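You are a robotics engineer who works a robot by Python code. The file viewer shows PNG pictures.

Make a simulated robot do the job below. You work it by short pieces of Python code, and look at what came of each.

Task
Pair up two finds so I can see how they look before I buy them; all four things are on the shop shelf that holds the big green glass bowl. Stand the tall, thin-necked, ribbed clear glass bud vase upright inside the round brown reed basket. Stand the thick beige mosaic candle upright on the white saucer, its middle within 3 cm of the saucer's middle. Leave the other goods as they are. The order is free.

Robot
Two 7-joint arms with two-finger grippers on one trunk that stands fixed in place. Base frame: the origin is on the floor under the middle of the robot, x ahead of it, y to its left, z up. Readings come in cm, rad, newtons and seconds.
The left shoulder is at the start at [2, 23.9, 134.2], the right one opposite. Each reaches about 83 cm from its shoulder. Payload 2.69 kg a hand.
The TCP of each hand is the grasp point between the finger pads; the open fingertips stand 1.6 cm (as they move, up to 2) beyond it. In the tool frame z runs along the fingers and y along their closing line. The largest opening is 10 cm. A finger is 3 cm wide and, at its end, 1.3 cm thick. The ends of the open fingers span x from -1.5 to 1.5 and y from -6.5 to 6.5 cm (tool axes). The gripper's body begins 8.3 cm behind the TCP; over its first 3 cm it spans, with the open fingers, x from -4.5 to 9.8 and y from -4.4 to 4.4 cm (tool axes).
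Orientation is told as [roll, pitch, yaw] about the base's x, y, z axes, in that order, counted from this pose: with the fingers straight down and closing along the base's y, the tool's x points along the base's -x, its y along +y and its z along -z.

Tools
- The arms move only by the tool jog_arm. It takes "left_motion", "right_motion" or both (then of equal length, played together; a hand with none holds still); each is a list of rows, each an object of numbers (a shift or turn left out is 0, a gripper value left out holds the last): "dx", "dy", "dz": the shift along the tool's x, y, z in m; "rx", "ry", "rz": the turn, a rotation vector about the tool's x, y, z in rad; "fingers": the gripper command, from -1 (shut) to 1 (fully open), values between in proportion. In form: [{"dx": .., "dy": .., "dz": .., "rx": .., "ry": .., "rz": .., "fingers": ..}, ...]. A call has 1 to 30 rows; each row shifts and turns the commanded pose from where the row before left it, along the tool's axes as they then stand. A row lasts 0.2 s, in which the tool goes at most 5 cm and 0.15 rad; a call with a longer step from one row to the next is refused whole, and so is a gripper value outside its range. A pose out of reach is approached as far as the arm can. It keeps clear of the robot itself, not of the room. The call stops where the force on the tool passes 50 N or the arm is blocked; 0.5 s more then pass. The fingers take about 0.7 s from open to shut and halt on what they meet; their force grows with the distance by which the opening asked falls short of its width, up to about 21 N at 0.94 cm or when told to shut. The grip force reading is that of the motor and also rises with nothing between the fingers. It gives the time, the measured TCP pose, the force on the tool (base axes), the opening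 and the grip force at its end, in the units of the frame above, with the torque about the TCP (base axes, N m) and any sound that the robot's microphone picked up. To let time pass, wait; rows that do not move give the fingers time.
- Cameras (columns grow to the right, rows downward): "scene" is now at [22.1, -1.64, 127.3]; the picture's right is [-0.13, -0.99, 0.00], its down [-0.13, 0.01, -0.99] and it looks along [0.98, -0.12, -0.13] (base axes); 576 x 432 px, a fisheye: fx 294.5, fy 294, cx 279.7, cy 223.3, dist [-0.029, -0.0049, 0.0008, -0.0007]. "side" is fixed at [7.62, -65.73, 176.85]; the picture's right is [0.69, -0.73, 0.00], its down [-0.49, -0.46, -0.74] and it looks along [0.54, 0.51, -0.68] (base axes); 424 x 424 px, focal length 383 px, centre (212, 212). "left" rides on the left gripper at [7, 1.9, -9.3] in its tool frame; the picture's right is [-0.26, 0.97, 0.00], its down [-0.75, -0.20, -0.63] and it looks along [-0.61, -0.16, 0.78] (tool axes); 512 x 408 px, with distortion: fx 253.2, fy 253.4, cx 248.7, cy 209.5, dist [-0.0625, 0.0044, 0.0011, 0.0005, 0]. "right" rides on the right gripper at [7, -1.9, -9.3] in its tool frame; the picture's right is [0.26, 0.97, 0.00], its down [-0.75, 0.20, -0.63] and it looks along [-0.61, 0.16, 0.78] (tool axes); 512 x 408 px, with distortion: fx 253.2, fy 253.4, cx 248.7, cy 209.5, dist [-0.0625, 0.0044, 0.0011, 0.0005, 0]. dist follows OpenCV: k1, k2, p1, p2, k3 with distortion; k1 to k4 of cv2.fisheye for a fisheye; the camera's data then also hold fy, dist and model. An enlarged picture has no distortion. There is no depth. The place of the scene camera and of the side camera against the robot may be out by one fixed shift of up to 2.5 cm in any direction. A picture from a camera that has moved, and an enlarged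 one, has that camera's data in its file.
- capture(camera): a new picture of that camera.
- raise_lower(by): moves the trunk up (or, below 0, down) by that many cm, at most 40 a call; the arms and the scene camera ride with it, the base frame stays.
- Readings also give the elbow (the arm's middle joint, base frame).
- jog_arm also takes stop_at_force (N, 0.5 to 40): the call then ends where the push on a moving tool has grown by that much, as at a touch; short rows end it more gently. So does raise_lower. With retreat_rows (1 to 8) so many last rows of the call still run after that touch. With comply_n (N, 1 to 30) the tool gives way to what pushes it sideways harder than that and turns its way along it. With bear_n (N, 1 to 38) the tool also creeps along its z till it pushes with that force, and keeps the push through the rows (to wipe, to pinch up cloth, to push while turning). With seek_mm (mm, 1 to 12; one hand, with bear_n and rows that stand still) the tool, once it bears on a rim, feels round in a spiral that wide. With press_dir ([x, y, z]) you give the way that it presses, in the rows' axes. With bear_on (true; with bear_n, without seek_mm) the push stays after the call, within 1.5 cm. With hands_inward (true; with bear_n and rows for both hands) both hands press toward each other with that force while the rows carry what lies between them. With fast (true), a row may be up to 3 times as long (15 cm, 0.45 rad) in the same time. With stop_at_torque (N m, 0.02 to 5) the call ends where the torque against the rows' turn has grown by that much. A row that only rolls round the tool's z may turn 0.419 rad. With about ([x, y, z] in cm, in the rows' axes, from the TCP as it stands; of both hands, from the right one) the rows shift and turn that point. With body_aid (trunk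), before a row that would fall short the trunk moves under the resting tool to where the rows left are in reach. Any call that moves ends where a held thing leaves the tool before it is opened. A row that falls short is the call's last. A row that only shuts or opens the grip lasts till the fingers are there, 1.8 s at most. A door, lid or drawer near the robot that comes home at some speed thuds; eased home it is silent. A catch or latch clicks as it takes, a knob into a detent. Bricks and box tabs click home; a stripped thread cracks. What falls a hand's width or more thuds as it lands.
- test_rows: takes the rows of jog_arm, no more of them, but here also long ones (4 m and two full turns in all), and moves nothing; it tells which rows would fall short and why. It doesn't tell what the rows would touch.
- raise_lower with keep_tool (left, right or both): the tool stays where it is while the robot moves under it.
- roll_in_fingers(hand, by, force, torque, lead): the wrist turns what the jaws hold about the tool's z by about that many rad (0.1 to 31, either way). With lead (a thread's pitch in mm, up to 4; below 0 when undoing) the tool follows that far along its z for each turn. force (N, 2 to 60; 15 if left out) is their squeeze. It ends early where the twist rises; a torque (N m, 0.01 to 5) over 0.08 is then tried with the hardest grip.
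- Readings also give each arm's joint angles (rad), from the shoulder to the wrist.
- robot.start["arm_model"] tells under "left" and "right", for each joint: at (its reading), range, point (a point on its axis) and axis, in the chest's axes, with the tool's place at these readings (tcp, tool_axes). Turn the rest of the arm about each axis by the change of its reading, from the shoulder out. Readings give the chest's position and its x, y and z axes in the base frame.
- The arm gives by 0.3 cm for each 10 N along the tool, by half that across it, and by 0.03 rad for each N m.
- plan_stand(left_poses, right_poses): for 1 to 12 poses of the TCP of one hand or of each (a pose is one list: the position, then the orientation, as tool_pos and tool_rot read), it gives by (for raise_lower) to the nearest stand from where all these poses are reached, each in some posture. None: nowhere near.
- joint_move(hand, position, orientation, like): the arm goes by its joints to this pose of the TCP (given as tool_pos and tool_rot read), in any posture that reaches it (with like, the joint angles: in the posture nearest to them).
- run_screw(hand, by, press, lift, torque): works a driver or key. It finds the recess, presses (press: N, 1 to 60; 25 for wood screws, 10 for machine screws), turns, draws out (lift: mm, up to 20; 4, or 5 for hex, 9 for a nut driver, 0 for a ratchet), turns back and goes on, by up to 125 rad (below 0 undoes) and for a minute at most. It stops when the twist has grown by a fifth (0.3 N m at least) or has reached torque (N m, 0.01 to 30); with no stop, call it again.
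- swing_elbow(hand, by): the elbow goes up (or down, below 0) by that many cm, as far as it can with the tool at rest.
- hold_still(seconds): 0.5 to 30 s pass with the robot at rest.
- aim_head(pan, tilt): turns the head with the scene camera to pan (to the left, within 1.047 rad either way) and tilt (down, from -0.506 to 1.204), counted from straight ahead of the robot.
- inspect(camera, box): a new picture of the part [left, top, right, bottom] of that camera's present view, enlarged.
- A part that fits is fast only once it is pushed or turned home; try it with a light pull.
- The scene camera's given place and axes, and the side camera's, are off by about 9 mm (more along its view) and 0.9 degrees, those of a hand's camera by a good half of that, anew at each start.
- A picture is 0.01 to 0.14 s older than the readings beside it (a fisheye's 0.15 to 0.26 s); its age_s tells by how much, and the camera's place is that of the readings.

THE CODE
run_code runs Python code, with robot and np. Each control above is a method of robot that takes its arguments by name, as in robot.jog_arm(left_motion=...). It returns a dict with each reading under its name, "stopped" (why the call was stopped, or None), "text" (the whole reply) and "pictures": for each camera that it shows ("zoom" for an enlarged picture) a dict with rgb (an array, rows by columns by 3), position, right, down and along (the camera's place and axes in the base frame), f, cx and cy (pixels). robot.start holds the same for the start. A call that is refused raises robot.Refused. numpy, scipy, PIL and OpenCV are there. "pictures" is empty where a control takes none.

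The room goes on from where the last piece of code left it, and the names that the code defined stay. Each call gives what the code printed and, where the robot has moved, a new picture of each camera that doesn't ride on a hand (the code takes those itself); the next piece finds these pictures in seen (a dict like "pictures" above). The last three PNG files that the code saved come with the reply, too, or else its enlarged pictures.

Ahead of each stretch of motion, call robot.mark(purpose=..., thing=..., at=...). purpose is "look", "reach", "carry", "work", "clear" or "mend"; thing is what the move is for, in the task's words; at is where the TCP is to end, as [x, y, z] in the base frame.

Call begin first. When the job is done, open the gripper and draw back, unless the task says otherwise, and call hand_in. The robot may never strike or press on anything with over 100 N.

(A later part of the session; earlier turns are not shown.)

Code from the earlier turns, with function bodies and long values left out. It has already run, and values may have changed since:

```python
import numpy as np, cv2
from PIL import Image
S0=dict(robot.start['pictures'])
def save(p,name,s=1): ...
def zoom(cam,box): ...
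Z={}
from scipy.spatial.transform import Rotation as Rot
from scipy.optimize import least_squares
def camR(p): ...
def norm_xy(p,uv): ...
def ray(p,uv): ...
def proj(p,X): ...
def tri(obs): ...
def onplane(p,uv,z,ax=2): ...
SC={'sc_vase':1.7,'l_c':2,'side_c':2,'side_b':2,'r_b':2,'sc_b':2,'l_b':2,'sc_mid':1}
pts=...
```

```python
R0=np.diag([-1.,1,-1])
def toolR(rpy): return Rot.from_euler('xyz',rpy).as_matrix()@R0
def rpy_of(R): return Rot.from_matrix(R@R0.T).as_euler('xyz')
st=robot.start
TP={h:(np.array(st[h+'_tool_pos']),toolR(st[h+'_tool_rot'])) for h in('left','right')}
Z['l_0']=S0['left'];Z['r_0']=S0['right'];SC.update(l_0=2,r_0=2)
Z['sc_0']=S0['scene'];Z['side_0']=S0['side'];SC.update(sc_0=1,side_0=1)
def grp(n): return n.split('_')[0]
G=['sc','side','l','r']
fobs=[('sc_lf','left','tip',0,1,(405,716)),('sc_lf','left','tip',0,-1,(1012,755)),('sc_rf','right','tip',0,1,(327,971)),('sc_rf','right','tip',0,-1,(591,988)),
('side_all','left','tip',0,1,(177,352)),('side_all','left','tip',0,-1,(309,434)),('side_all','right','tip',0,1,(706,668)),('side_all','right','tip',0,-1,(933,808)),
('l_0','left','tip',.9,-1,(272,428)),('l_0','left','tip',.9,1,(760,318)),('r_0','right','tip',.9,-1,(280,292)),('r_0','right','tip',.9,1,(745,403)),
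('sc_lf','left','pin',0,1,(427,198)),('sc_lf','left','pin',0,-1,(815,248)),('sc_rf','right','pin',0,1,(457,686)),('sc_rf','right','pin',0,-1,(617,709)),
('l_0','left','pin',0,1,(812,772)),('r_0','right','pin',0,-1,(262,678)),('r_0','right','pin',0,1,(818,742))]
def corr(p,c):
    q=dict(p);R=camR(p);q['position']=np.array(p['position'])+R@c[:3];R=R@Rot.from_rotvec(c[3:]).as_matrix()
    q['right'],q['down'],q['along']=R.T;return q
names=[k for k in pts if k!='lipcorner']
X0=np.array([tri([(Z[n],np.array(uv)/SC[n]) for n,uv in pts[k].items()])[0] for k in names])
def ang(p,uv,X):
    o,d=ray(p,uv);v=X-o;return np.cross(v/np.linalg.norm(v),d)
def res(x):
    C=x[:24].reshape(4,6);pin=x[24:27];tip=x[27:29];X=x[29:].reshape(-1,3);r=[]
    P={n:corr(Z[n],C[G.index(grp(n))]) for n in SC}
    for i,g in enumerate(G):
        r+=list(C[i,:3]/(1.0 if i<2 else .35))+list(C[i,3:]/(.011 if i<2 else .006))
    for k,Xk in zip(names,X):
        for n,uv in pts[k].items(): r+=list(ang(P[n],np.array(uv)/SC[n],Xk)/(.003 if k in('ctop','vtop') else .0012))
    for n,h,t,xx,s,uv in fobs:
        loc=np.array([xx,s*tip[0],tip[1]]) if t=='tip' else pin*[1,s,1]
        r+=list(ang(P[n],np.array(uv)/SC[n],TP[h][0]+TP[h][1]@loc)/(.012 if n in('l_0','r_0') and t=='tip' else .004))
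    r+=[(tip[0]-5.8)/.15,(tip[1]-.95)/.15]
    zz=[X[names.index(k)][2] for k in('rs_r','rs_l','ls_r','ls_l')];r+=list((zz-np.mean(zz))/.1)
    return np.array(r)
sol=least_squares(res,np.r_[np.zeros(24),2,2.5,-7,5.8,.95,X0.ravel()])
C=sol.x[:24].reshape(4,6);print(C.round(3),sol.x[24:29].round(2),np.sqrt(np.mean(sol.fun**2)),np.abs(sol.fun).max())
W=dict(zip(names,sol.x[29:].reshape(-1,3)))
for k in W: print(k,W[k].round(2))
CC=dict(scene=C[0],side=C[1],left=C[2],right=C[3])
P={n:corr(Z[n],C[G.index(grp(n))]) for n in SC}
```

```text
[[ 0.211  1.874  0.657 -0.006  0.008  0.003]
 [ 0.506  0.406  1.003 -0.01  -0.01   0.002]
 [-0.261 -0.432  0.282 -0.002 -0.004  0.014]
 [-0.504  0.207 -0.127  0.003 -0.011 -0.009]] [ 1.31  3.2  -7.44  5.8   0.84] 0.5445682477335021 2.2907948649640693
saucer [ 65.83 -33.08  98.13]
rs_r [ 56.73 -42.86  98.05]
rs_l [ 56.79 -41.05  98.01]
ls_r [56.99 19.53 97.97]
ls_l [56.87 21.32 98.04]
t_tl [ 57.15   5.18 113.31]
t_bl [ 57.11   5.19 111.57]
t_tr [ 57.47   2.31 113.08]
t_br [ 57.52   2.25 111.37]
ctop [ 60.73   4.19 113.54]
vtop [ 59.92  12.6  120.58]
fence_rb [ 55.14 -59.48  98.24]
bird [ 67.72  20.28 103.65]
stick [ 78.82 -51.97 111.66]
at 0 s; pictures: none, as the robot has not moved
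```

```python
def op(n,uv,z,ax=2): return onplane(P[n],np.array(uv)/SC[n],z,ax).round(2)
print('fence top',op('sc_vase',(500,612),55.1,0),op('sc_b',(600,498),55.1,0),op('l_c',(520,208),55.1,0),op('r_b',(700,408),55.1,0),op('side_b',(400,528),55.1,0))
print('lip', tri([(P[n],np.array(uv)/SC[n]) for n,uv in pts['lipcorner'].items()]))
print('upper fence bottom',op('sc_rf',(690,958),-59.5,1),'upper lip',op('sc_rf',(745,1005),-60.2,1),op('sc_rf',(660,1027),-60,1),op('sc_rf',(440,1072),-59.5,1),op('sc_rf',(335,1150),-59.8,1))
def fitcircle(obs,x0):
    def r(x):
        out=[]
        for n,uvs in obs.items():
            for uv in uvs:
                t=np.linspace(0,2*np.pi,1500);X=np.c_[x[0]+x[3]*np.cos(t),x[1]+x[3]*np.sin(t),0*t+x[2]]
                o,d=ray(P[n],np.array(uv)/SC[n]);out.append(np.linalg.norm(np.cross(X-o,d),axis=1).min())
        return out
    s=least_squares(r,x0,diff_step=1e-4);return s.x.round(2),np.round(s.fun,2)
print('basket',fitcircle({'side_b':[(358,375),(500,269),(600,290),(690,360),(726,450),(420,288)],'r_b':[(114,480),(170,600),(260,675),(135,400)],'l_b':[(100,627),(280,670),(400,650)],'sc_b':[(420,331),(560,346),(680,382),(752,435)]},[66,-50,107,9]))
print('basket in',fitcircle({'side_b':[(378,380),(420,470),(500,523),(580,539),(660,522),(710,450)],'r_b':[(135,480),(180,395),(280,372),(380,398)],'l_b':[(50,388),(200,418),(330,480),(417,590)],'sc_b':[(348,355),(450,403),(560,430),(680,441),(728,425)]},[66,-50,107,9]))
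print('saucer',fitcircle({'side_b':[(108,290),(235,196),(383,305),(270,408),(330,225)],'r_b':[(627,555),(770,435),(940,590),(800,708)],'l_b':[(482,260),(620,166),(780,458),(600,410)],'sc_b':[(39,497),(130,458),(369,570),(270,610)]},[66,-33,99.5,7]))
print('candle',fitcircle({'l_c':[(215,580),(522,570),(370,695),(360,458)],'sc_vase':[(594,312),(840,295),(730,259)],'side_c':[(297,400),(380,442)]},[60.7,4.2,113.5,3.8]))
print('vase top',fitcircle({'l_c':[(720,599),(816,680),(640,645),(780,615)],'sc_vase':[(362,98),(514,93)],'side_c':[(187,192),(281,175)]},[60,12.6,120.5,2]))
for k,o in {'glass2 bulb':{'sc_mid':(294,368),'side_c':(618,668),'r_0':(648,398),'l_c':(110,490)},'glass2 top':{'sc_mid':(295,206),'side_c':(606,432)},'soap top':{'sc_mid':(427,148),'r_0':(530,528),'side_0':(248,178)},'soap spout':{'sc_mid':(492,160),'r_0':(467,502)},'bigvase':{'sc_mid':(303,91),'r_0':(608,648),'l_0':(374,668)}}.items():
    X,r=tri([(P[n],np.array(uv)/SC[n]) for n,uv in o.items()]);print(k,X.round(1),r)
# vase profile
def prof(n,uv,c):
    o,d=ray(P[n],np.array(uv)/SC[n]);t=((np.array(c)-o[:2])@d[:2])/(d[:2]@d[:2]);X=o+t*d
    return round(float(np.cross(np.r_[d[:2]/np.linalg.norm(d[:2]),0],np.r_[X[:2]-c,0])[2]),2),round(X[2],2)
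for a,b in [((362,98),(514,93)),((380,150),(503,150)),((388,250),(510,250)),((395,350),(517,350)),((398,450),(530,450)),((385,540),(580,540)),((352,650),(606,640)),((350,720),(590,710))]:
    print(prof('sc_vase',a,[59.9,12.6]),prof('sc_vase',b,[59.9,12.6]))
for a,b in [((503,250),(748,260)),((578,400),(724,380)),((600,520),(752,490)),((616,620),(780,590))]:
    print(prof('l_c',a,[59.9,12.6]),prof('l_c',b,[59.9,12.6]))
for a,b in [((594,330),(841,320)),((607,560),(847,550)),((615,740),(850,700))]:
    print('c',prof('sc_vase',a,[60.7,4.2]),prof('sc_vase',b,[60.7,4.2]))
```

```text
fence top [ 55.1    9.94 105.72] [ 55.1  -43.45 105.85] [ 55.1   10.11 106.26] [ 55.1  -36.94 106.01] [ 55.1  -48.74 105.6 ]
lip (array([ 52.85821682, -60.11971604,  95.00944841]), [0.18, 0.16, 0.02])
upper fence bottom [ 55.42 -59.5  142.45] upper lip [ 53.23 -60.2  139.02] [ 56.49 -60.   138.85] [ 68.71 -59.5  139.24] [ 77.57 -59.8  134.23]
basket (array([ 64.53, -49.96, 106.92,   8.24]), array([0.13, 0.04, 0.01, 0.08, 0.08, 0.07, 0.04, 0.03, 0.07, 0.03, 0.09,
       0.04, 0.01, 0.02, 0.12, 0.07, 0.13]))
basket in (array([ 64.69, -49.95, 107.04,   7.57]), array([0.04, 0.01, 0.04, 0.04, 0.08, 0.02, 0.05, 0.02, 0.02, 0.06, 0.03,
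       0.05, 0.13, 0.09, 0.1 , 0.22, 0.09, 0.  , 0.11]))
saucer (array([ 65.74, -32.99,  99.72,   7.48]), array([0.03, 0.03, 0.07, 0.08, 0.01, 0.03, 0.03, 0.05, 0.05, 0.03, 0.02,
       0.01, 0.03, 0.03, 0.05, 0.  , 0.06]))
candle (array([ 61.09,   4.11, 113.43,   4.13]), array([0.06, 0.01, 0.04, 0.02, 0.01, 0.06, 0.09, 0.01, 0.01]))
vase top (array([ 60.2 ,  12.48, 120.56,   2.26]), array([0.17, 0.1 , 0.12, 0.05, 0.1 , 0.01, 0.07, 0.07]))
glass2 bulb [ 64.3  -7.  100.8] [0.09, 0.1, 0.09, 0.06]
glass2 top [ 64.2  -7.  114.8] [0.12, 0.12]
soap top [ 68.2 -19.9 118.2] [0.51, 0.22, 0.68]
soap spout [ 67.6 -25.5 117.4] [0.0, 0.0]
bigvase [ 77.2  -9.7 123.1] [0.29, 0.22, 0.14]
(1.93, np.float64(120.77)) (-2.35, np.float64(120.67))
(1.56, np.float64(119.09)) (-1.92, np.float64(118.79))
(1.57, np.float64(115.86)) (-1.93, np.float64(115.4))
(1.6, np.float64(112.55)) (-1.94, np.float64(111.92))
(1.75, np.float64(109.19)) (-2.13, np.float64(108.32))
(2.32, np.float64(106.24)) (-3.53, np.float64(104.74))
(3.49, np.float64(102.82)) (-4.19, np.float64(100.79))
(3.71, np.float64(100.45)) (-3.52, np.float64(98.2))
(-3.84, np.float64(100.3)) (3.47, np.float64(104.52))
(-2.13, np.float64(109.19)) (1.84, np.float64(109.8))
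(-2.01, np.float64(114.62)) (1.75, np.float64(114.71))
(-1.99, np.float64(118.35)) (1.73, np.float64(118.44))
c (3.95, np.float64(112.79)) (-4.23, np.float64(112.35))
c (3.95, np.float64(104.59)) (-4.24, np.float64(103.64))
c (4.02, np.float64(97.84)) (-4.22, np.float64(97.67))
at 0 s; pictures: none, as the robot has not moved
```

```python
from scipy.interpolate import PchipInterpolator, CubicSpline
last=dict(robot.start)
def pose(h,r=None):
    r=r or last;return np.array(r[h+'_tool_pos'],float),toolR(r[h+'_tool_rot'])
def ay(a,yaw,roll=0): return [np.radians(roll),-np.radians(90-a),np.radians(yaw)]
def rows_from(p,R,poses,fing=None):
    out=[]
    for i,(q,Q) in enumerate(poses):
        d=R.T@(q-p)/100;w=Rot.from_matrix(R.T@Q).as_rotvec()
        row=dict(zip(['dx','dy','dz','rx','ry','rz'],map(float,np.r_[d,w])))
        if fing is not None and fing[i] is not None: row['fingers']=float(fing[i])
        out.append(row);p,R=q,Q
    return out
def path(way,n,ease=.6):
    # way: list of [x,y,z,roll,pitch,yaw]
    w=np.array(way,float);d=np.diff(w,axis=0)
    s=np.r_[0,np.cumsum(np.maximum(np.linalg.norm(d[:,:3],axis=1),30*np.linalg.norm(d[:,3:],axis=1)))]
    f=PchipInterpolator(s/s[-1],w);u=np.arange(1,n+1)/n;u=u-ease*np.sin(2*np.pi*u)/(2*np.pi)
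    return [(v[:3],toolR(v[3:])) for v in f(u)]
def cur(h): return list(last[h+'_tool_pos'])+list(last[h+'_tool_rot'])
def mx(rows): return max(np.linalg.norm([r['dx'],r['dy'],r['dz']]) for r in rows),max(np.linalg.norm([r['rx'],r['ry'],r['rz']]) for r in rows)
def jog(**k):
    global last
    r=robot.jog_arm(**k);last={**last,**r};print(r['text']);return r
V=np.array([60.1,12.45]);YAW=22;A=12
Rg=toolR(ay(A,YAW));print(Rg.round(2))
g=np.r_[V,116.8];pre=g-8*Rg[:,2];print(pre)
wayR=[cur('right'),[47,-12,126]+ay(48,8),list(pre)+ay(A,YAW)]
pR=path(wayR,18,.5);rR=rows_from(*pose('right'),pR,[None]*6+[.4]*12)
pL=path([cur('left'),[40,38,137,0,0,-.45]],12,.5);pL+= [pL[-1]]*6;rL=rows_from(*pose('left'),pL)
print(mx(rR),mx(rL))
print(robot.test_rows(left_motion=rL,right_motion=rR)['text'])
full=[pR[5],pR[8],pR[11],pR[-1],(g,Rg),(g+[0,.5,11.7],Rg)]+[(np.array(p,float),toolR(ay(A,y))) for p,y in [((53,11,128.5),22),((51,4,128.5),20),((52.5,-7,128.5),13),((55,-22,128.5),2),((59,-38,128.5),-7),((64.6,-50,128.5),-12),((64.6,-50,117.5),-12)]]
fl=[pL[5],pL[8]]+[pL[-1]]*(len(full)-2)
print(robot.test_rows(left_motion=rows_from(*pose('left'),fl),right_motion=rows_from(*pose('right'),full))['text'])
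# hand camera housing, and pad geometry
p0,Rr=TP['right']
for uv in [(342,216),(432,215),(474,258),(332,305),(364,344),(462,344)]:
    print([ (Rr.T@(onplane(P['side_c'],np.array(uv)/2,y,1)-p0)).round(1) for y in(-29.5,-32.5)])
p0,Rr=TP['left']
for uv in [(422,527),(388,680),(905,567),(950,700)]: print('pad',(Rr.T@(onplane(P['sc_lf'],np.array(uv)/2,p0[0]-1.35,0)-p0)).round(2))
```

```text
[[-0.19 -0.37  0.91]
 [-0.08  0.93  0.37]
 [-0.98 -0.   -0.21]]
[ 52.8446187    9.51863568 118.46329353]
(np.float64(0.03559713530285907), np.float64(0.11722036459342587)) (np.float64(0.03402114529794688), np.float64(0.055283267057268805))
every row is in reach
every row is in reach
[array([  8.5,  -0.9, -12.6]), array([ 10.7,  -3.9, -14.9])]
[array([  6. ,  -0.9, -11.5]), array([  8.4,  -3.9, -13.9])]
[array([ 4.8, -0.9, -9.8]), array([  7.3,  -3.9, -12.3])]
[array([  9.1,  -0.9, -10.6]), array([ 11.2,  -3.9, -13. ])]
[array([ 8.3, -0.9, -9.1]), array([ 10.5,  -3.9, -11.7])]
[array([ 5.4, -0.9, -7.6]), array([  7.9,  -3.9, -10.3])]
pad [ 1.36  4.01 -2.07]
pad [1.35 4.95 0.64]
pad [ 1.35 -4.39 -2.07]
pad [ 1.34 -5.06  0.36]
at 0 s; pictures: scene, side
```

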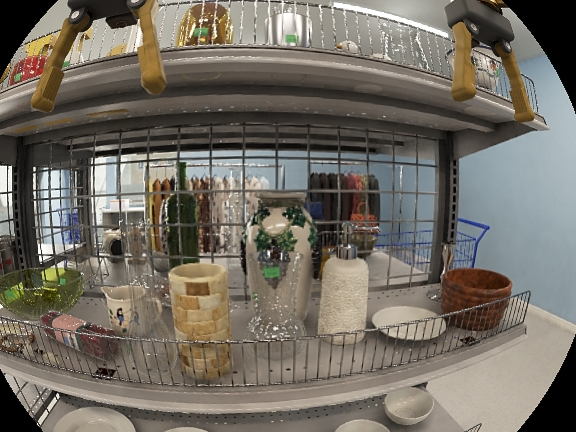

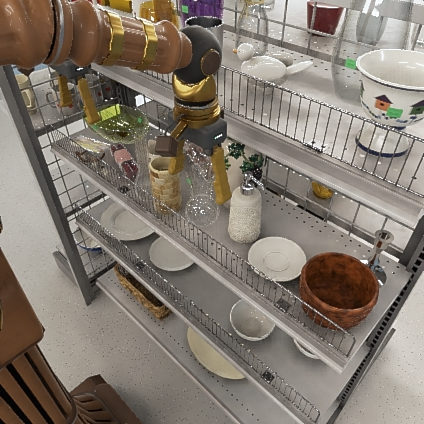

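```python
robot.mark(purpose='reach',thing='ribbed clear glass bud vase',at=[float(v) for v in pre])
r=jog(left_motion=rL,right_motion=rR)
def cap(cam):
    return corr(robot.capture(camera=cam)['pictures'][cam],CC[cam])
def zc(cam,box): return corr(zoom(cam,box),CC[cam])
def circ(c,r,z,n=60):
    t=np.linspace(0,2*np.pi,n);return np.c_[c[0]+r*np.cos(t),c[1]+r*np.sin(t),0*t+z]
def over(p,curves,name,s=2):
    im=cv2.resize(p['rgb'],None,fx=s,fy=s,interpolation=cv2.INTER_CUBIC)
    for c in curves:
        for u in proj(p,c)*s:
            if np.all(np.abs(u)<5000): cv2.circle(im,tuple(int(round(a)) for a in u),1,(255,0,0),-1)
    Image.fromarray(im).save(name)
def vasem(c,z0=97.7): return [circ(c,2.2,z0+22.9),circ(c,1.8,z0+19.1),circ(c,1.85,z0+13),circ(c,3.85,z0+4)]
CAN=np.array([61.0,4.1])
pr=cap('right');over(pr,vasem(V)+[circ(CAN,4.1,113.4)],'a.png')
pl=cap('left');over(pl,vasem(V)+[circ(CAN,4.1,113.4)],'b.png')
ps=zc('side',[20,80,220,240]);over(ps,vasem(V),'c.png',2.4)
```

```text
time: 4.8
left_tool_pos: [40.05, 37.95, 135.64]
left_tool_rot: [-0.022, 0.03, -0.449]
left_wrist_force: [-0.2, -0.6, -0.3]
left_ft_torque: [0.02, 0.02, 0.01]
left_gripper_width: 9.98
left_gripper_force: 0.0
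left_joint angles: [3.002, 0.604, 0.12, 1.719, -0.618, -1.398, -0.265]
left_elbow: [8.88, 42.26, 160.23]
right_tool_pos: [52.93, 9.59, 118.57]
right_tool_rot: [0.0, -1.362, 0.38]
right_wrist_force: [0.4, 0.9, 0.0]
right_ft_torque: [0.02, 0.01, 0.0]
right_gripper_width: 7.01
right_gripper_force: 0.1
right_joint angles: [2.08, -0.202, 0.719, 1.883, 0.26, 1.223, -0.593]
right_elbow: [30.27, -15.41, 147.44]
left joints allow a turn about the tool's z of: [2.967, -4.363]
right joints allow a turn about the tool's z of: [5.236, -0.175]
trunk travel left (down, up): [-56.8, 12.2]
chest position: [2.33, -0.06, 134.17]
chest axes: [[0.9999, -0.0001, -0.017], [0.0001, 1.0, -0.0001], [0.017, 0.0001, 0.9999]]
head pan, tilt: [-0.126, 0.115]
2.12 times; it has an f, cx and cy of its own {'f': 812.2, 'cx': 407.0, 'cy': 322.2} (424, 424, 3)
at 5 s; pictures: scene, side, a.png, b.png, c.png
```

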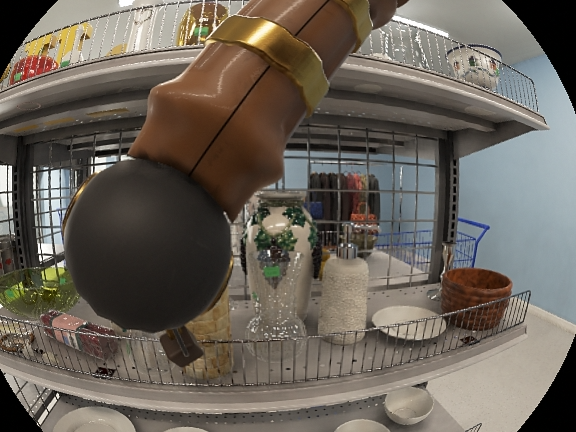

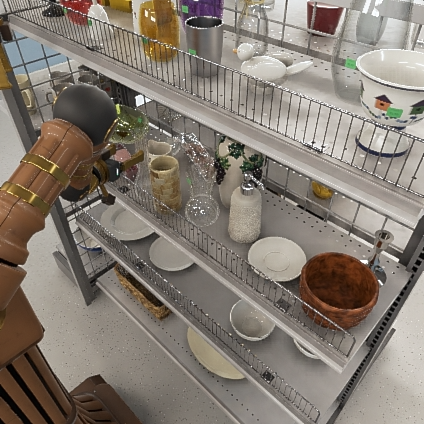

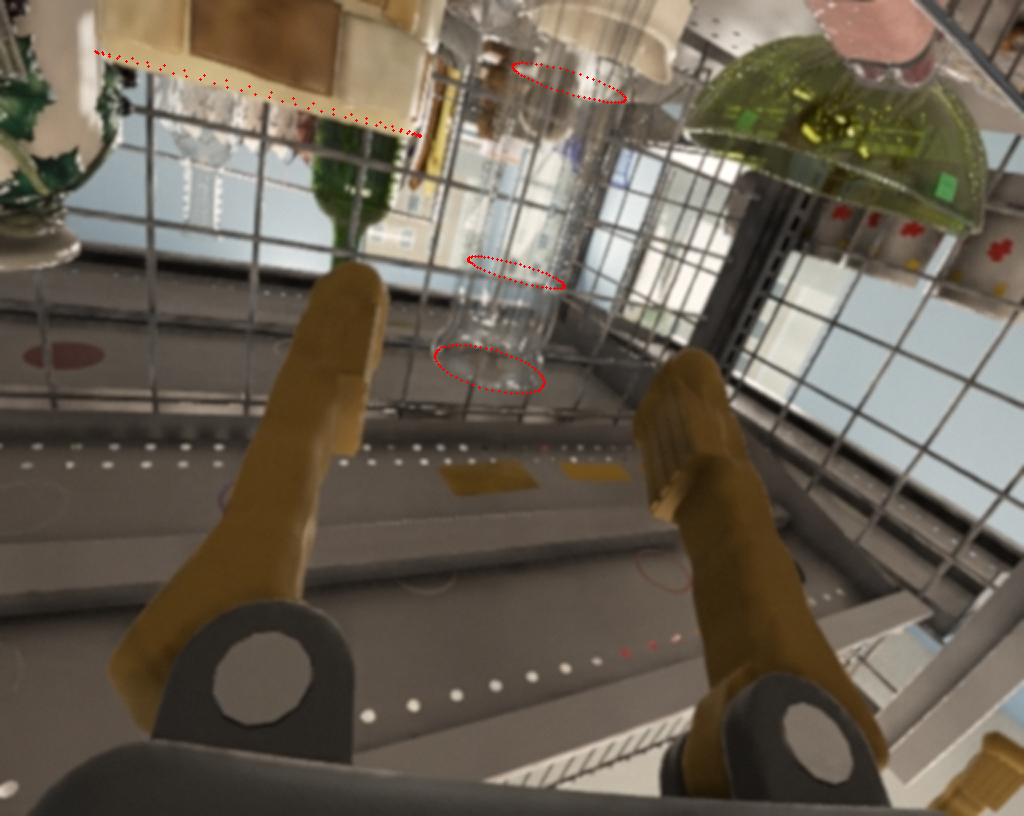

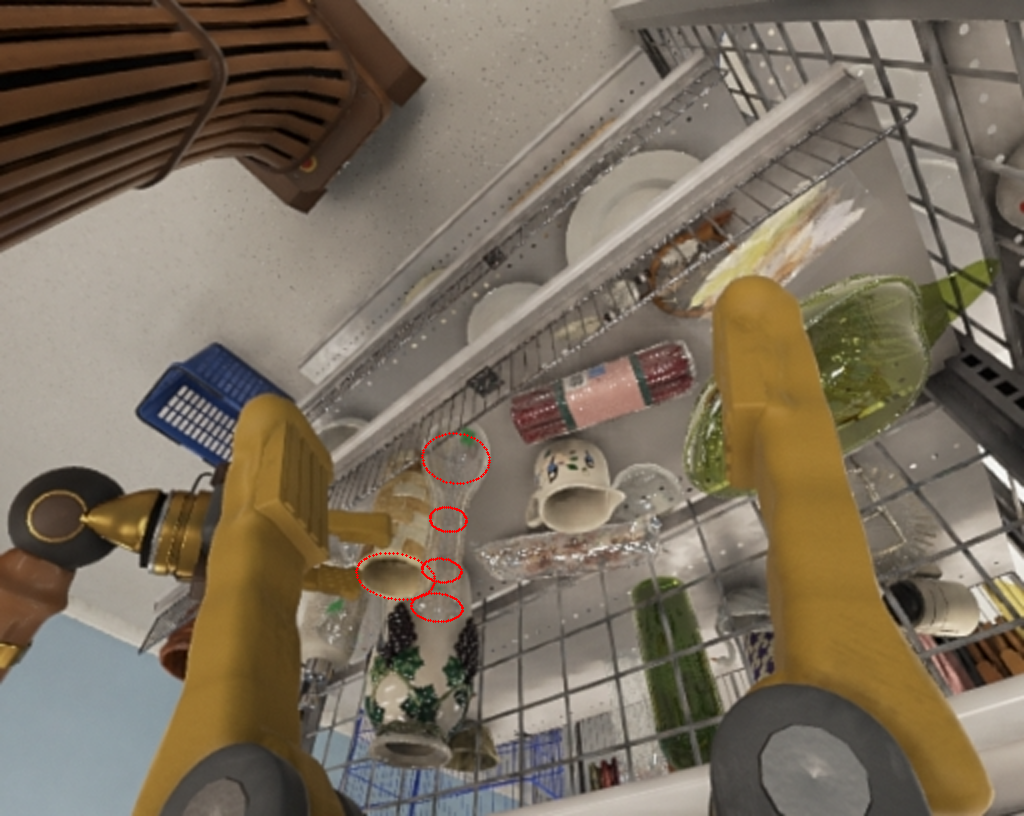

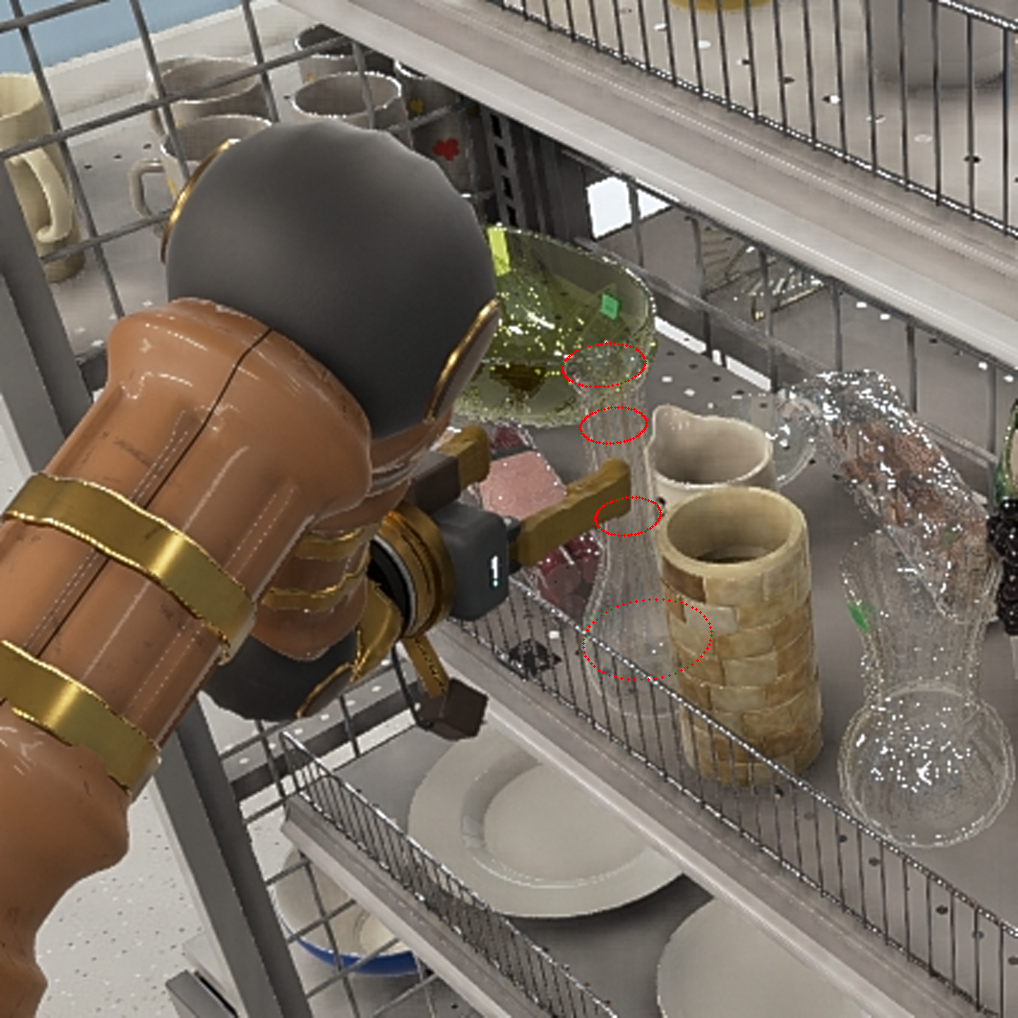

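```python
gp=g+0.4*Rg[:,2]
robot.mark(purpose='reach',thing='ribbed clear glass bud vase',at=[float(v) for v in gp])
pp=path([cur('right'),list(gp)+ay(A,YAW)],7,.7);pp+=[pp[-1]]*5
rows=rows_from(*pose('right'),pp,[None]*7+[.15,-.05,-.2,-.35,-.7])
r=jog(right_motion=rows)
pr=cap('right');over(pr,vasem(V)+[circ(CAN,4.1,113.4)],'a.png')
pl=zc('left',[150,200,300,330]);over(pl,vasem(V),'b.png')
ps=zc('side',[80,110,200,230]);over(ps,vasem(V),'c.png',2.4)
```

```text
time: 9.2
left_tool_pos: [40.1, 37.91, 135.66]
left_tool_rot: [-0.022, 0.03, -0.449]
left_wrist_force: [0.2, 0.7, 0.3]
left_mean force: [0.14, 0.06, 0.09]
left_ft_torque: [-0.02, -0.04, 0.02]
left_gripper_width: 9.98
left_gripper_force: 0.1
left_joint angles: [3.002, 0.604, 0.12, 1.719, -0.618, -1.396, -0.265]
left_elbow: [8.88, 42.26, 160.23]
right_tool_pos: [60.34, 12.54, 116.48]
right_tool_rot: [0.02, -1.364, 0.368]
right_wrist_force: [0.7, 1.0, 0.6]
right_mean force: [0.42, -0.07, 0.32]
right_ft_torque: [0.06, -0.02, -0.02]
right_gripper_width: 2.97
right_gripper_force: 21.2
right_joint angles: [1.913, -0.223, 0.714, 1.515, 0.211, 1.009, -0.693]
right_elbow: [31.91, -15.08, 142.41]
right joints allow a turn about the tool's z of: [4.538, -0.349]
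trunk travel left (down, up): [-56.8, 12.2]
chest position: [2.33, -0.03, 134.14]
chest axes: [[0.9998, -0.0001, -0.0173], [0.0001, 1.0, -0.0001], [0.0173, 0.0001, 0.9998]]
head pan, tilt: [-0.126, 0.115]
3.08 times; it has an f, cx and cy of its own {'f': 780.7, 'cx': 331.5, 'cy': 29.7} (410, 512, 3)
3.53 times; it has an f, cx and cy of its own {'f': 1353.7, 'cx': 466.4, 'cy': 360.4} (424, 424, 3)
at 9 s; pictures: scene, side, a.png, b.png, c.png
```

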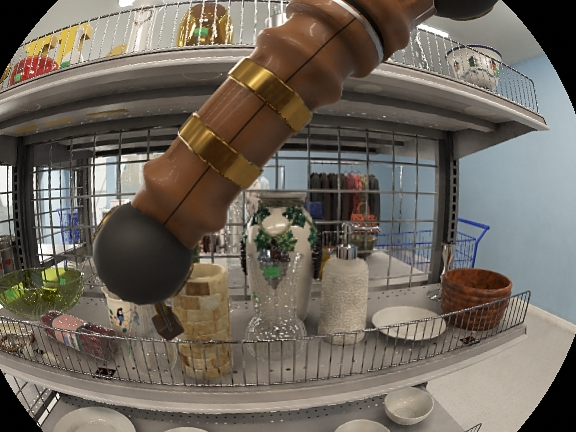

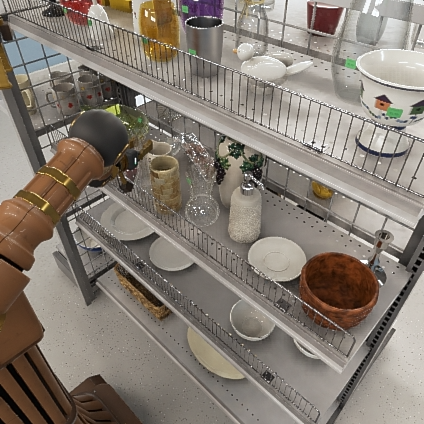

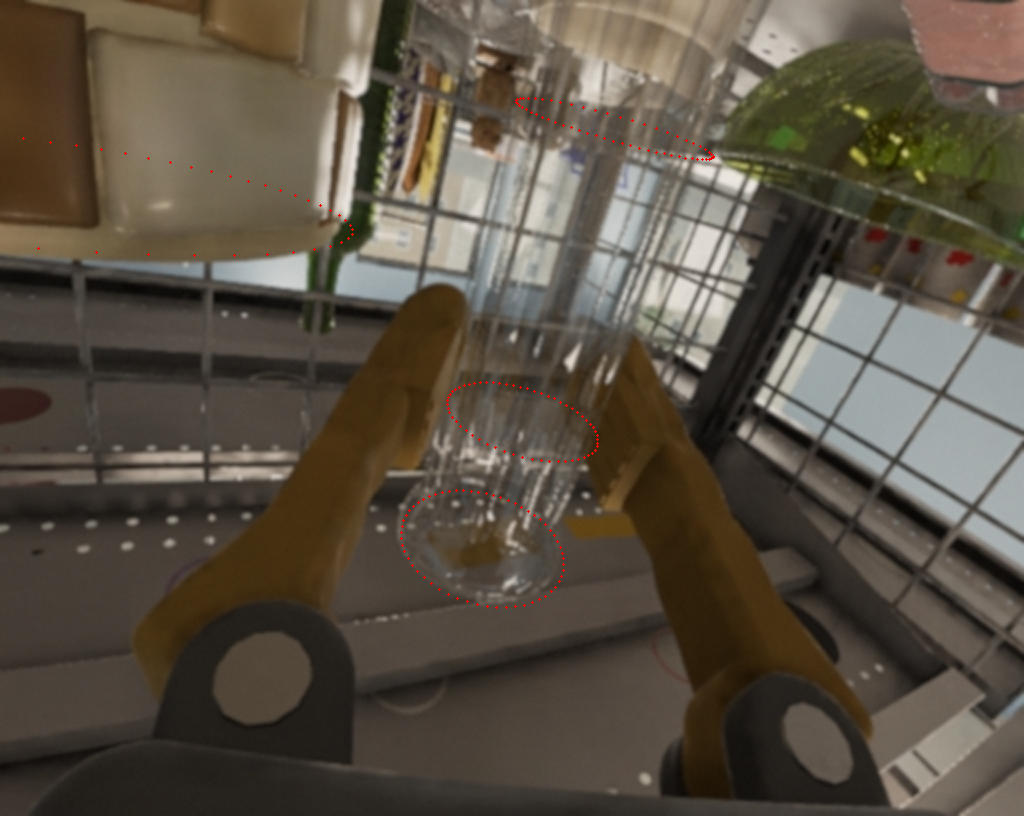

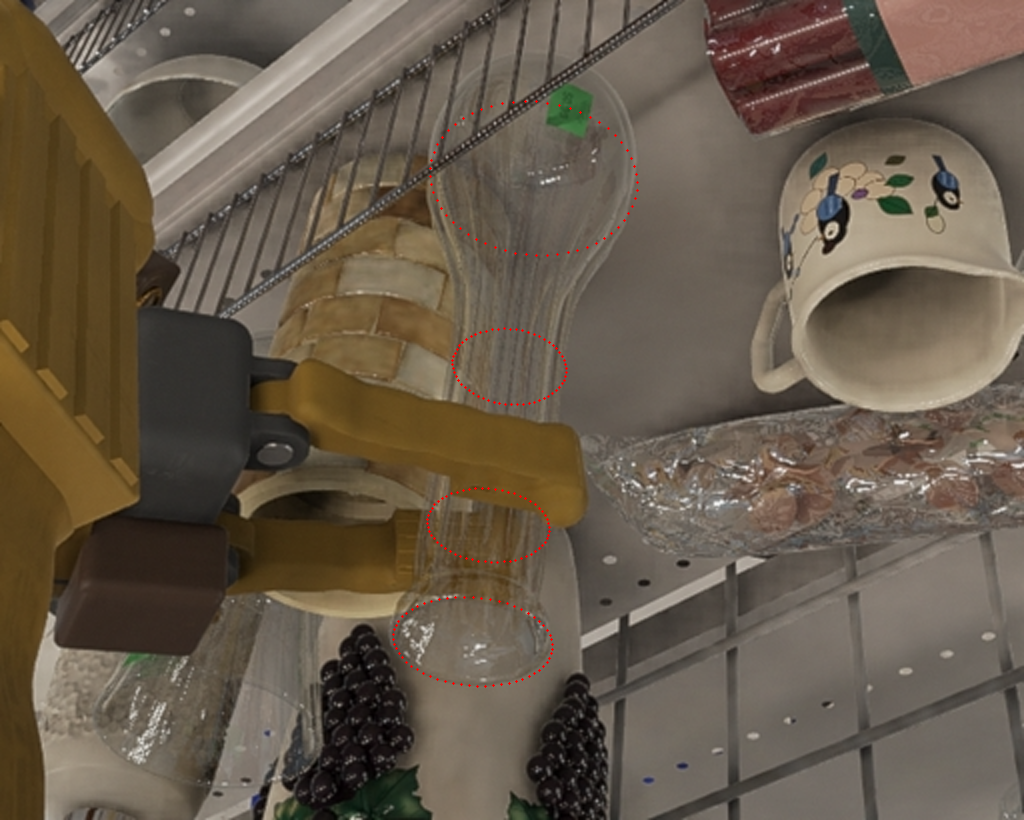

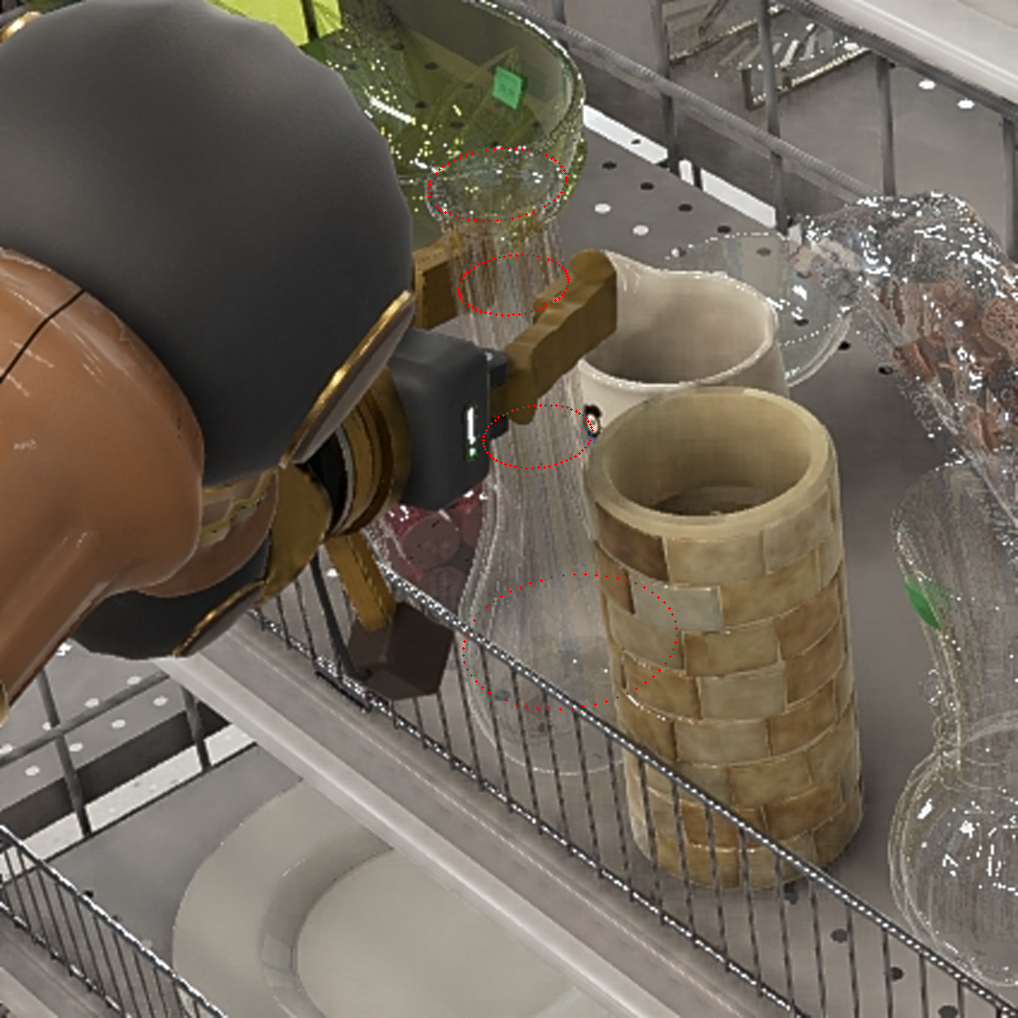

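```python
pg,Rgr=pose('right');rg=np.array(last['right_tool_rot'])
vloc=[(c-pg)@Rgr for c in vasem(V)]
def held(loc):
    p,R=pose('right');return [c@R.T+p for c in loc]
up=pg+[.3,.8,11.6]
robot.mark(purpose='carry',thing='ribbed clear glass bud vase',at=[float(v) for v in up])
pp=path([cur('right'),list(pg+[.05,.1,1])+list(rg),list(pg+[.3,.7,4])+list(rg),list(up)+list(rg)],10,.8)
r=jog(right_motion=rows_from(*pose('right'),pp))
pr=cap('right');over(pr,held(vloc),'a.png')
pl=zc('left',[140,215,300,385]);over(pl,held(vloc),'b.png')
ps=cap('scene');over(ps,held(vloc),'c.png',2)
```

```text
time: 11.5
left_tool_pos: [40.19, 38.04, 135.63]
left_tool_rot: [-0.022, 0.03, -0.449]
left_wrist_force: [0.3, -0.4, 0.8]
left_ft_torque: [0.01, 0.04, 0.02]
left_gripper_width: 9.98
left_gripper_force: 0.0
left_joint angles: [3.002, 0.604, 0.122, 1.717, -0.616, -1.398, -0.265]
left_elbow: [8.88, 42.26, 160.23]
right_tool_pos: [60.65, 13.57, 128.25]
right_tool_rot: [0.012, -1.362, 0.375]
right_wrist_force: [0.2, 0.0, -3.0]
right_ft_torque: [-0.03, 0.03, 0.0]
right_gripper_width: 2.97
right_gripper_force: 20.6
right_joint angles: [2.187, -0.185, 0.812, 1.569, 0.442, 0.864, -0.815]
right_elbow: [28.76, -16.03, 150.42]
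right joints allow a turn about the tool's z of: [4.712, -0.175]
trunk travel left (down, up): [-56.8, 12.2]
chest position: [2.28, 0.08, 134.01]
chest axes: [[0.9998, 0.0, -0.0176], [0.0, 1.0, -0.0001], [0.0176, 0.0001, 0.9998]]
head pan, tilt: [-0.126, 0.115]
2.31 times; it has an f, cx and cy of its own {'f': 585.4, 'cx': 326.0, 'cy': -12.9} (410, 512, 3)
at 12 s; pictures: scene, side, a.png, b.png, c.png
```

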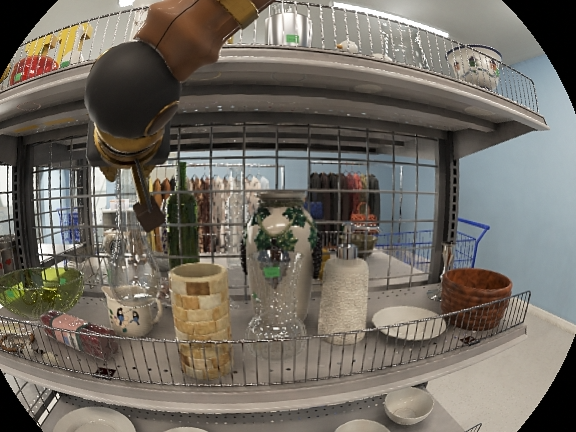

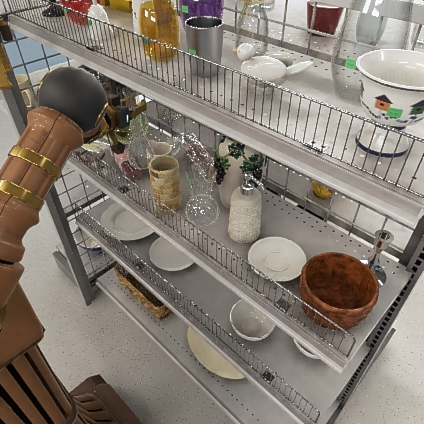

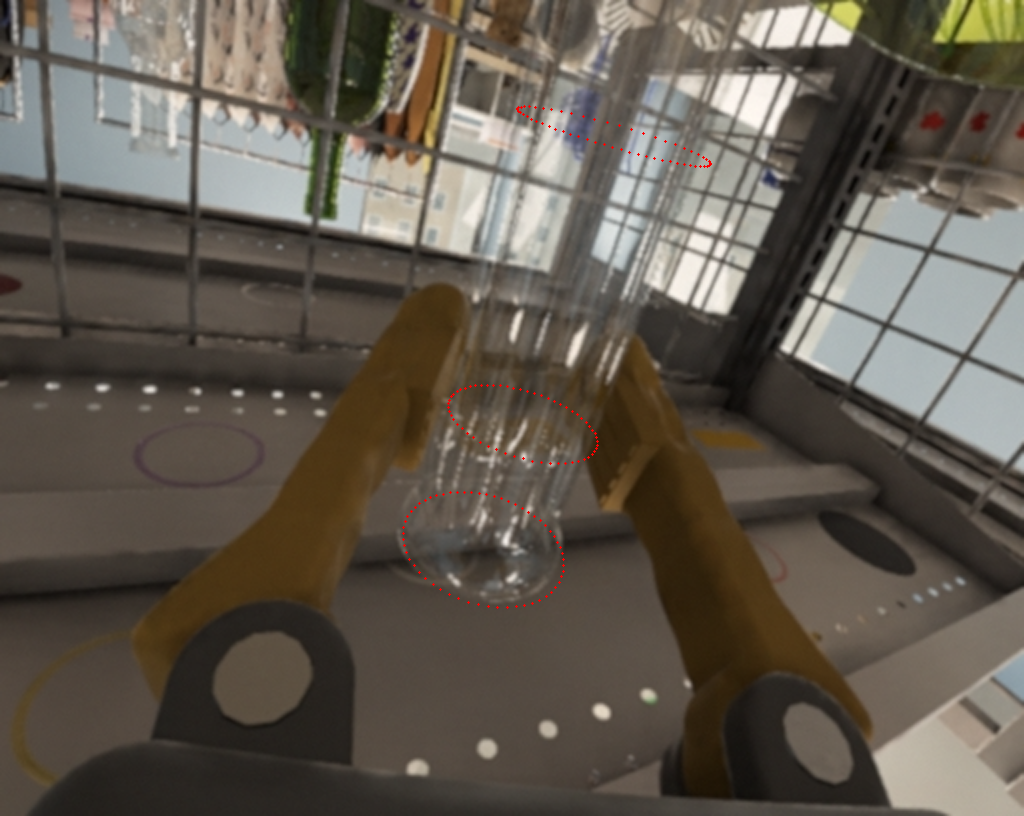

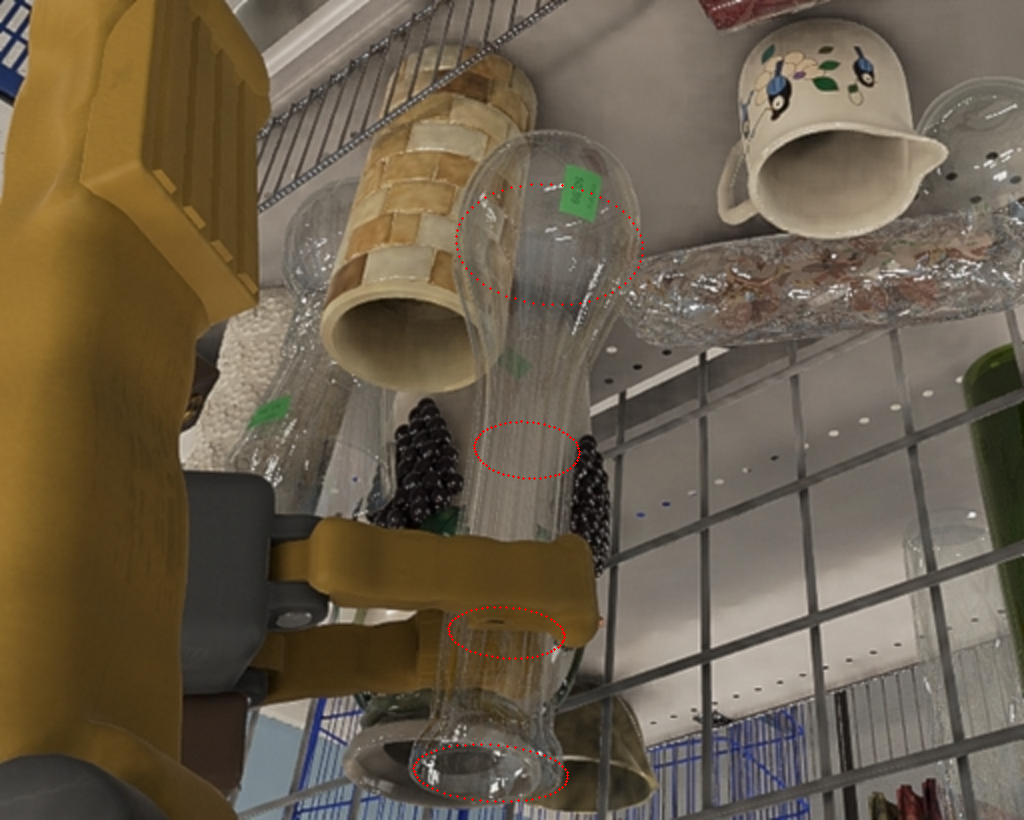

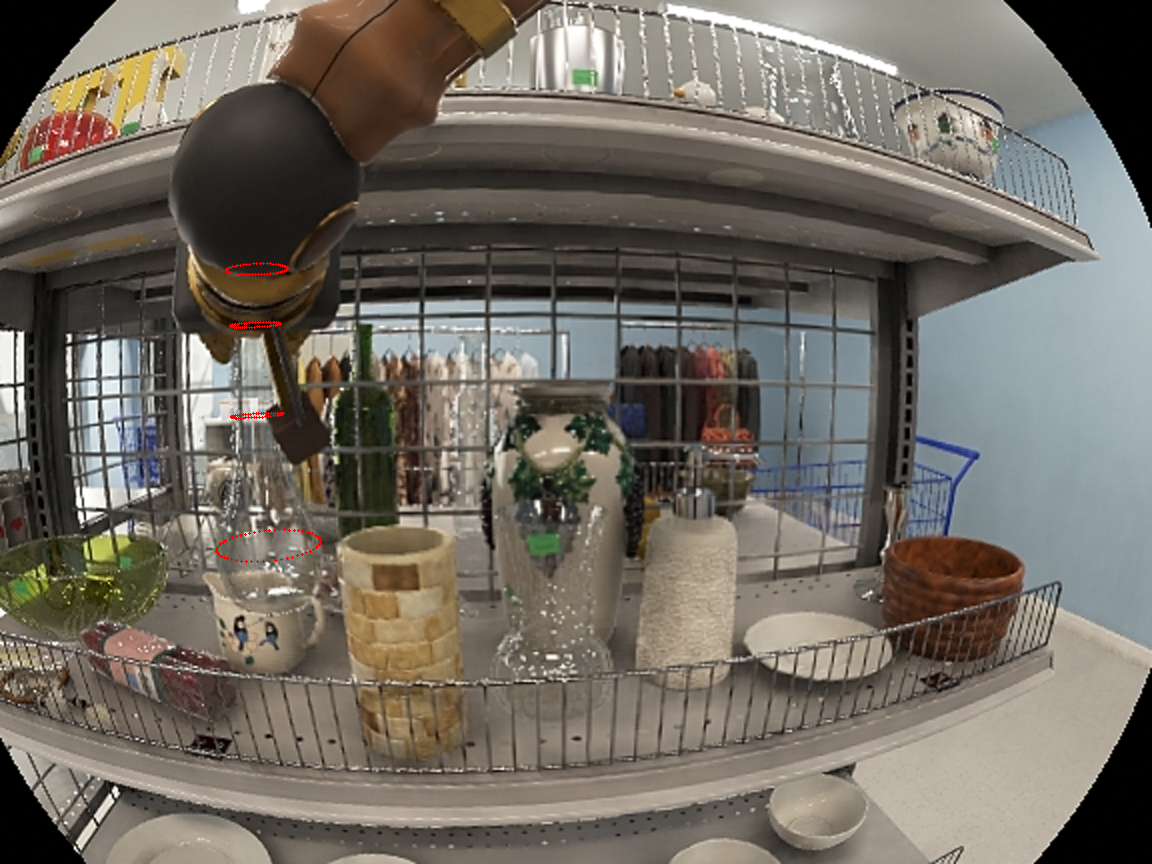

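```python
vloc=[(c-pg)@Rgr for c in vasem(V)+[circ(V,2.6,97.7)]]
ps=zc('scene',[90,190,200,320]);over(ps,held(vloc),'c.png',1.6)
def oy(y): return [rg[0],rg[1],np.radians(y)]
zt=128.3;B=np.array([64.6,-49.95])
way=[cur('right'),[55,13.2,zt]+oy(25),[51.4,9.8,zt]+oy(27),[50.6,4,zt]+oy(25),[52,-7,zt]+oy(18),[54.5,-22,zt]+oy(5),[58.5,-38,zt]+oy(-7),[B[0]+.2,B[1],zt]+oy(-14)]
pp=path(way,30,.7);rows=rows_from(*pose('right'),pp);print(mx(rows))
print([round(float(np.linalg.norm(p[:2]-[.3,.1]-CAN)-7.95),1) for p,_ in pp][:14])
print(robot.test_rows(right_motion=rows)['text'])
```

```text
3.58 times; it has an f, cx and cy of its own {'f': 1053.7, 'cx': 859.7, 'cy': 142.3} (576, 576, 3)
(np.float64(0.04114903924139796), np.float64(0.06430767763101412))
[1.5, 1.7, 1.9, 2.3, 2.8, 3.4, 3.5, 3.3, 2.8, 2.8, 3.3, 4.7, 7.1, 10.1]
every row is in reach
at 12 s; pictures: scene, side, c.png
```

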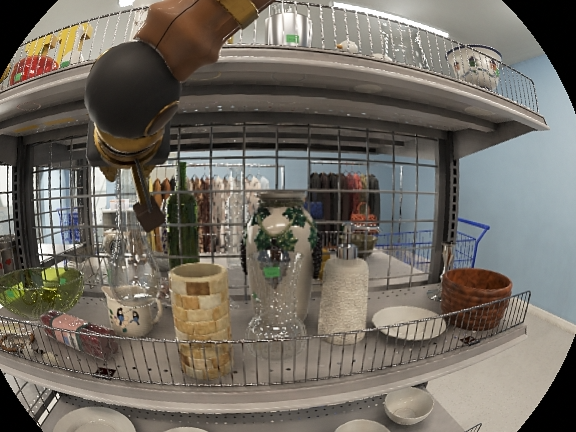

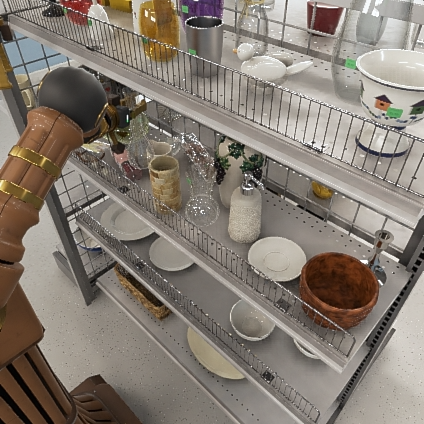

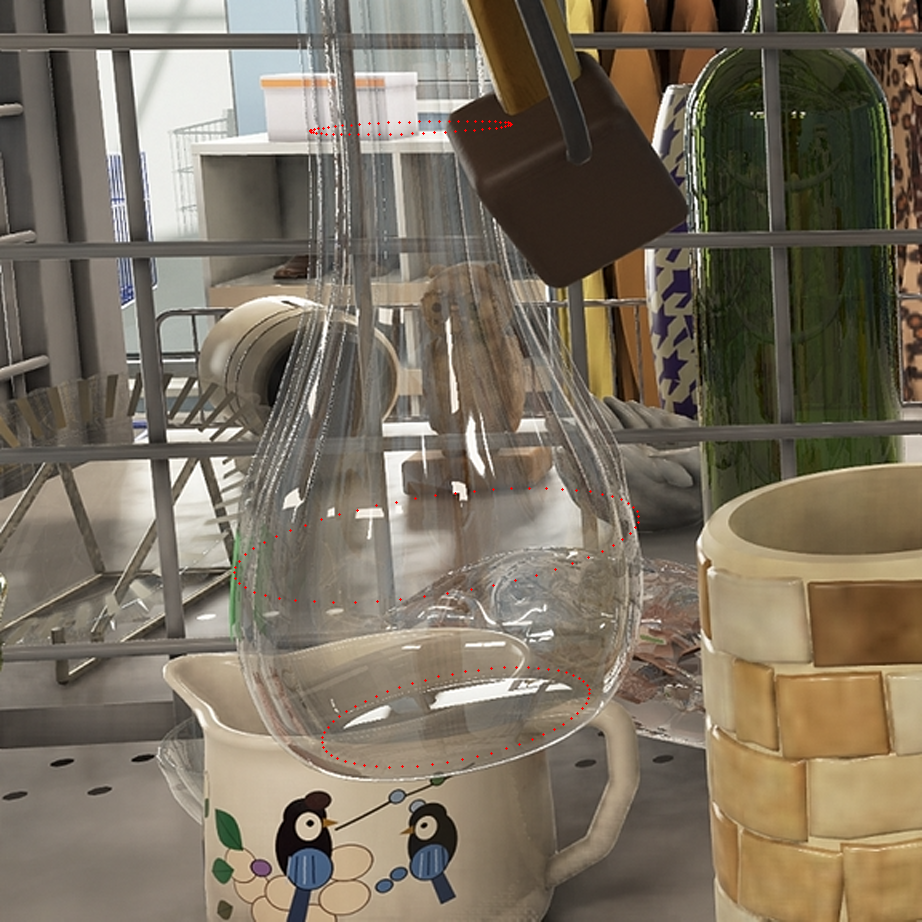

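```python
robot.mark(purpose='carry',thing='ribbed clear glass bud vase',at=[float(v) for v in pp[-1][0]])
r=jog(right_motion=rows)
bm=[circ(B,8.24,106.9),circ(B,2.8,98.4)]
ps=zc('side',[240,150,420,350]);over(ps,held(vloc)+bm,'a.png',2.4)
ps=zc('scene',[420,150,560,340]);over(ps,held(vloc)+bm,'b.png',1.8)
```

```text
time: 18.7
left_tool_pos: [40.18, 38.0, 135.67]
left_tool_rot: [-0.02, 0.03, -0.449]
left_wrist_force: [-1.2, -0.6, -0.5]
left_ft_torque: [-0.04, 0.01, 0.02]
left_gripper_width: 9.98
left_gripper_force: 0.1
left_joint angles: [3.002, 0.604, 0.12, 1.719, -0.618, -1.395, -0.265]
left_elbow: [8.75, 41.93, 160.31]
right_tool_pos: [64.77, -50.09, 128.5]
right_tool_rot: [0.04, -1.364, -0.262]
right_wrist_force: [-0.2, 0.2, -2.4]
right_ft_torque: [0.0, 0.03, 0.02]
right_gripper_width: 2.97
right_gripper_force: 21.2
right_joint angles: [2.471, 0.874, 0.152, 1.658, -0.14, 0.562, -0.67]
right_elbow: [17.3, -48.21, 148.74]
right joints allow a turn about the tool's z of: [5.236, -5.585]
trunk travel left (down, up): [-56.8, 12.2]
chest position: [2.3, 0.04, 133.96]
chest axes: [[0.9998, 0.0001, -0.0175], [-0.0001, 1.0, 0.0002], [0.0175, -0.0002, 0.9998]]
head pan, tilt: [-0.126, 0.115]
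2.12 times; it has an f, cx and cy of its own {'f': 812.2, 'cx': -25.4, 'cy': 131.4} (424, 424, 3)
1.66 times; it has an f, cx and cy of its own {'f': 487.6, 'cx': -254.5, 'cy': 215.2} (576, 576, 3)
at 19 s; pictures: scene, side, a.png, b.png
```

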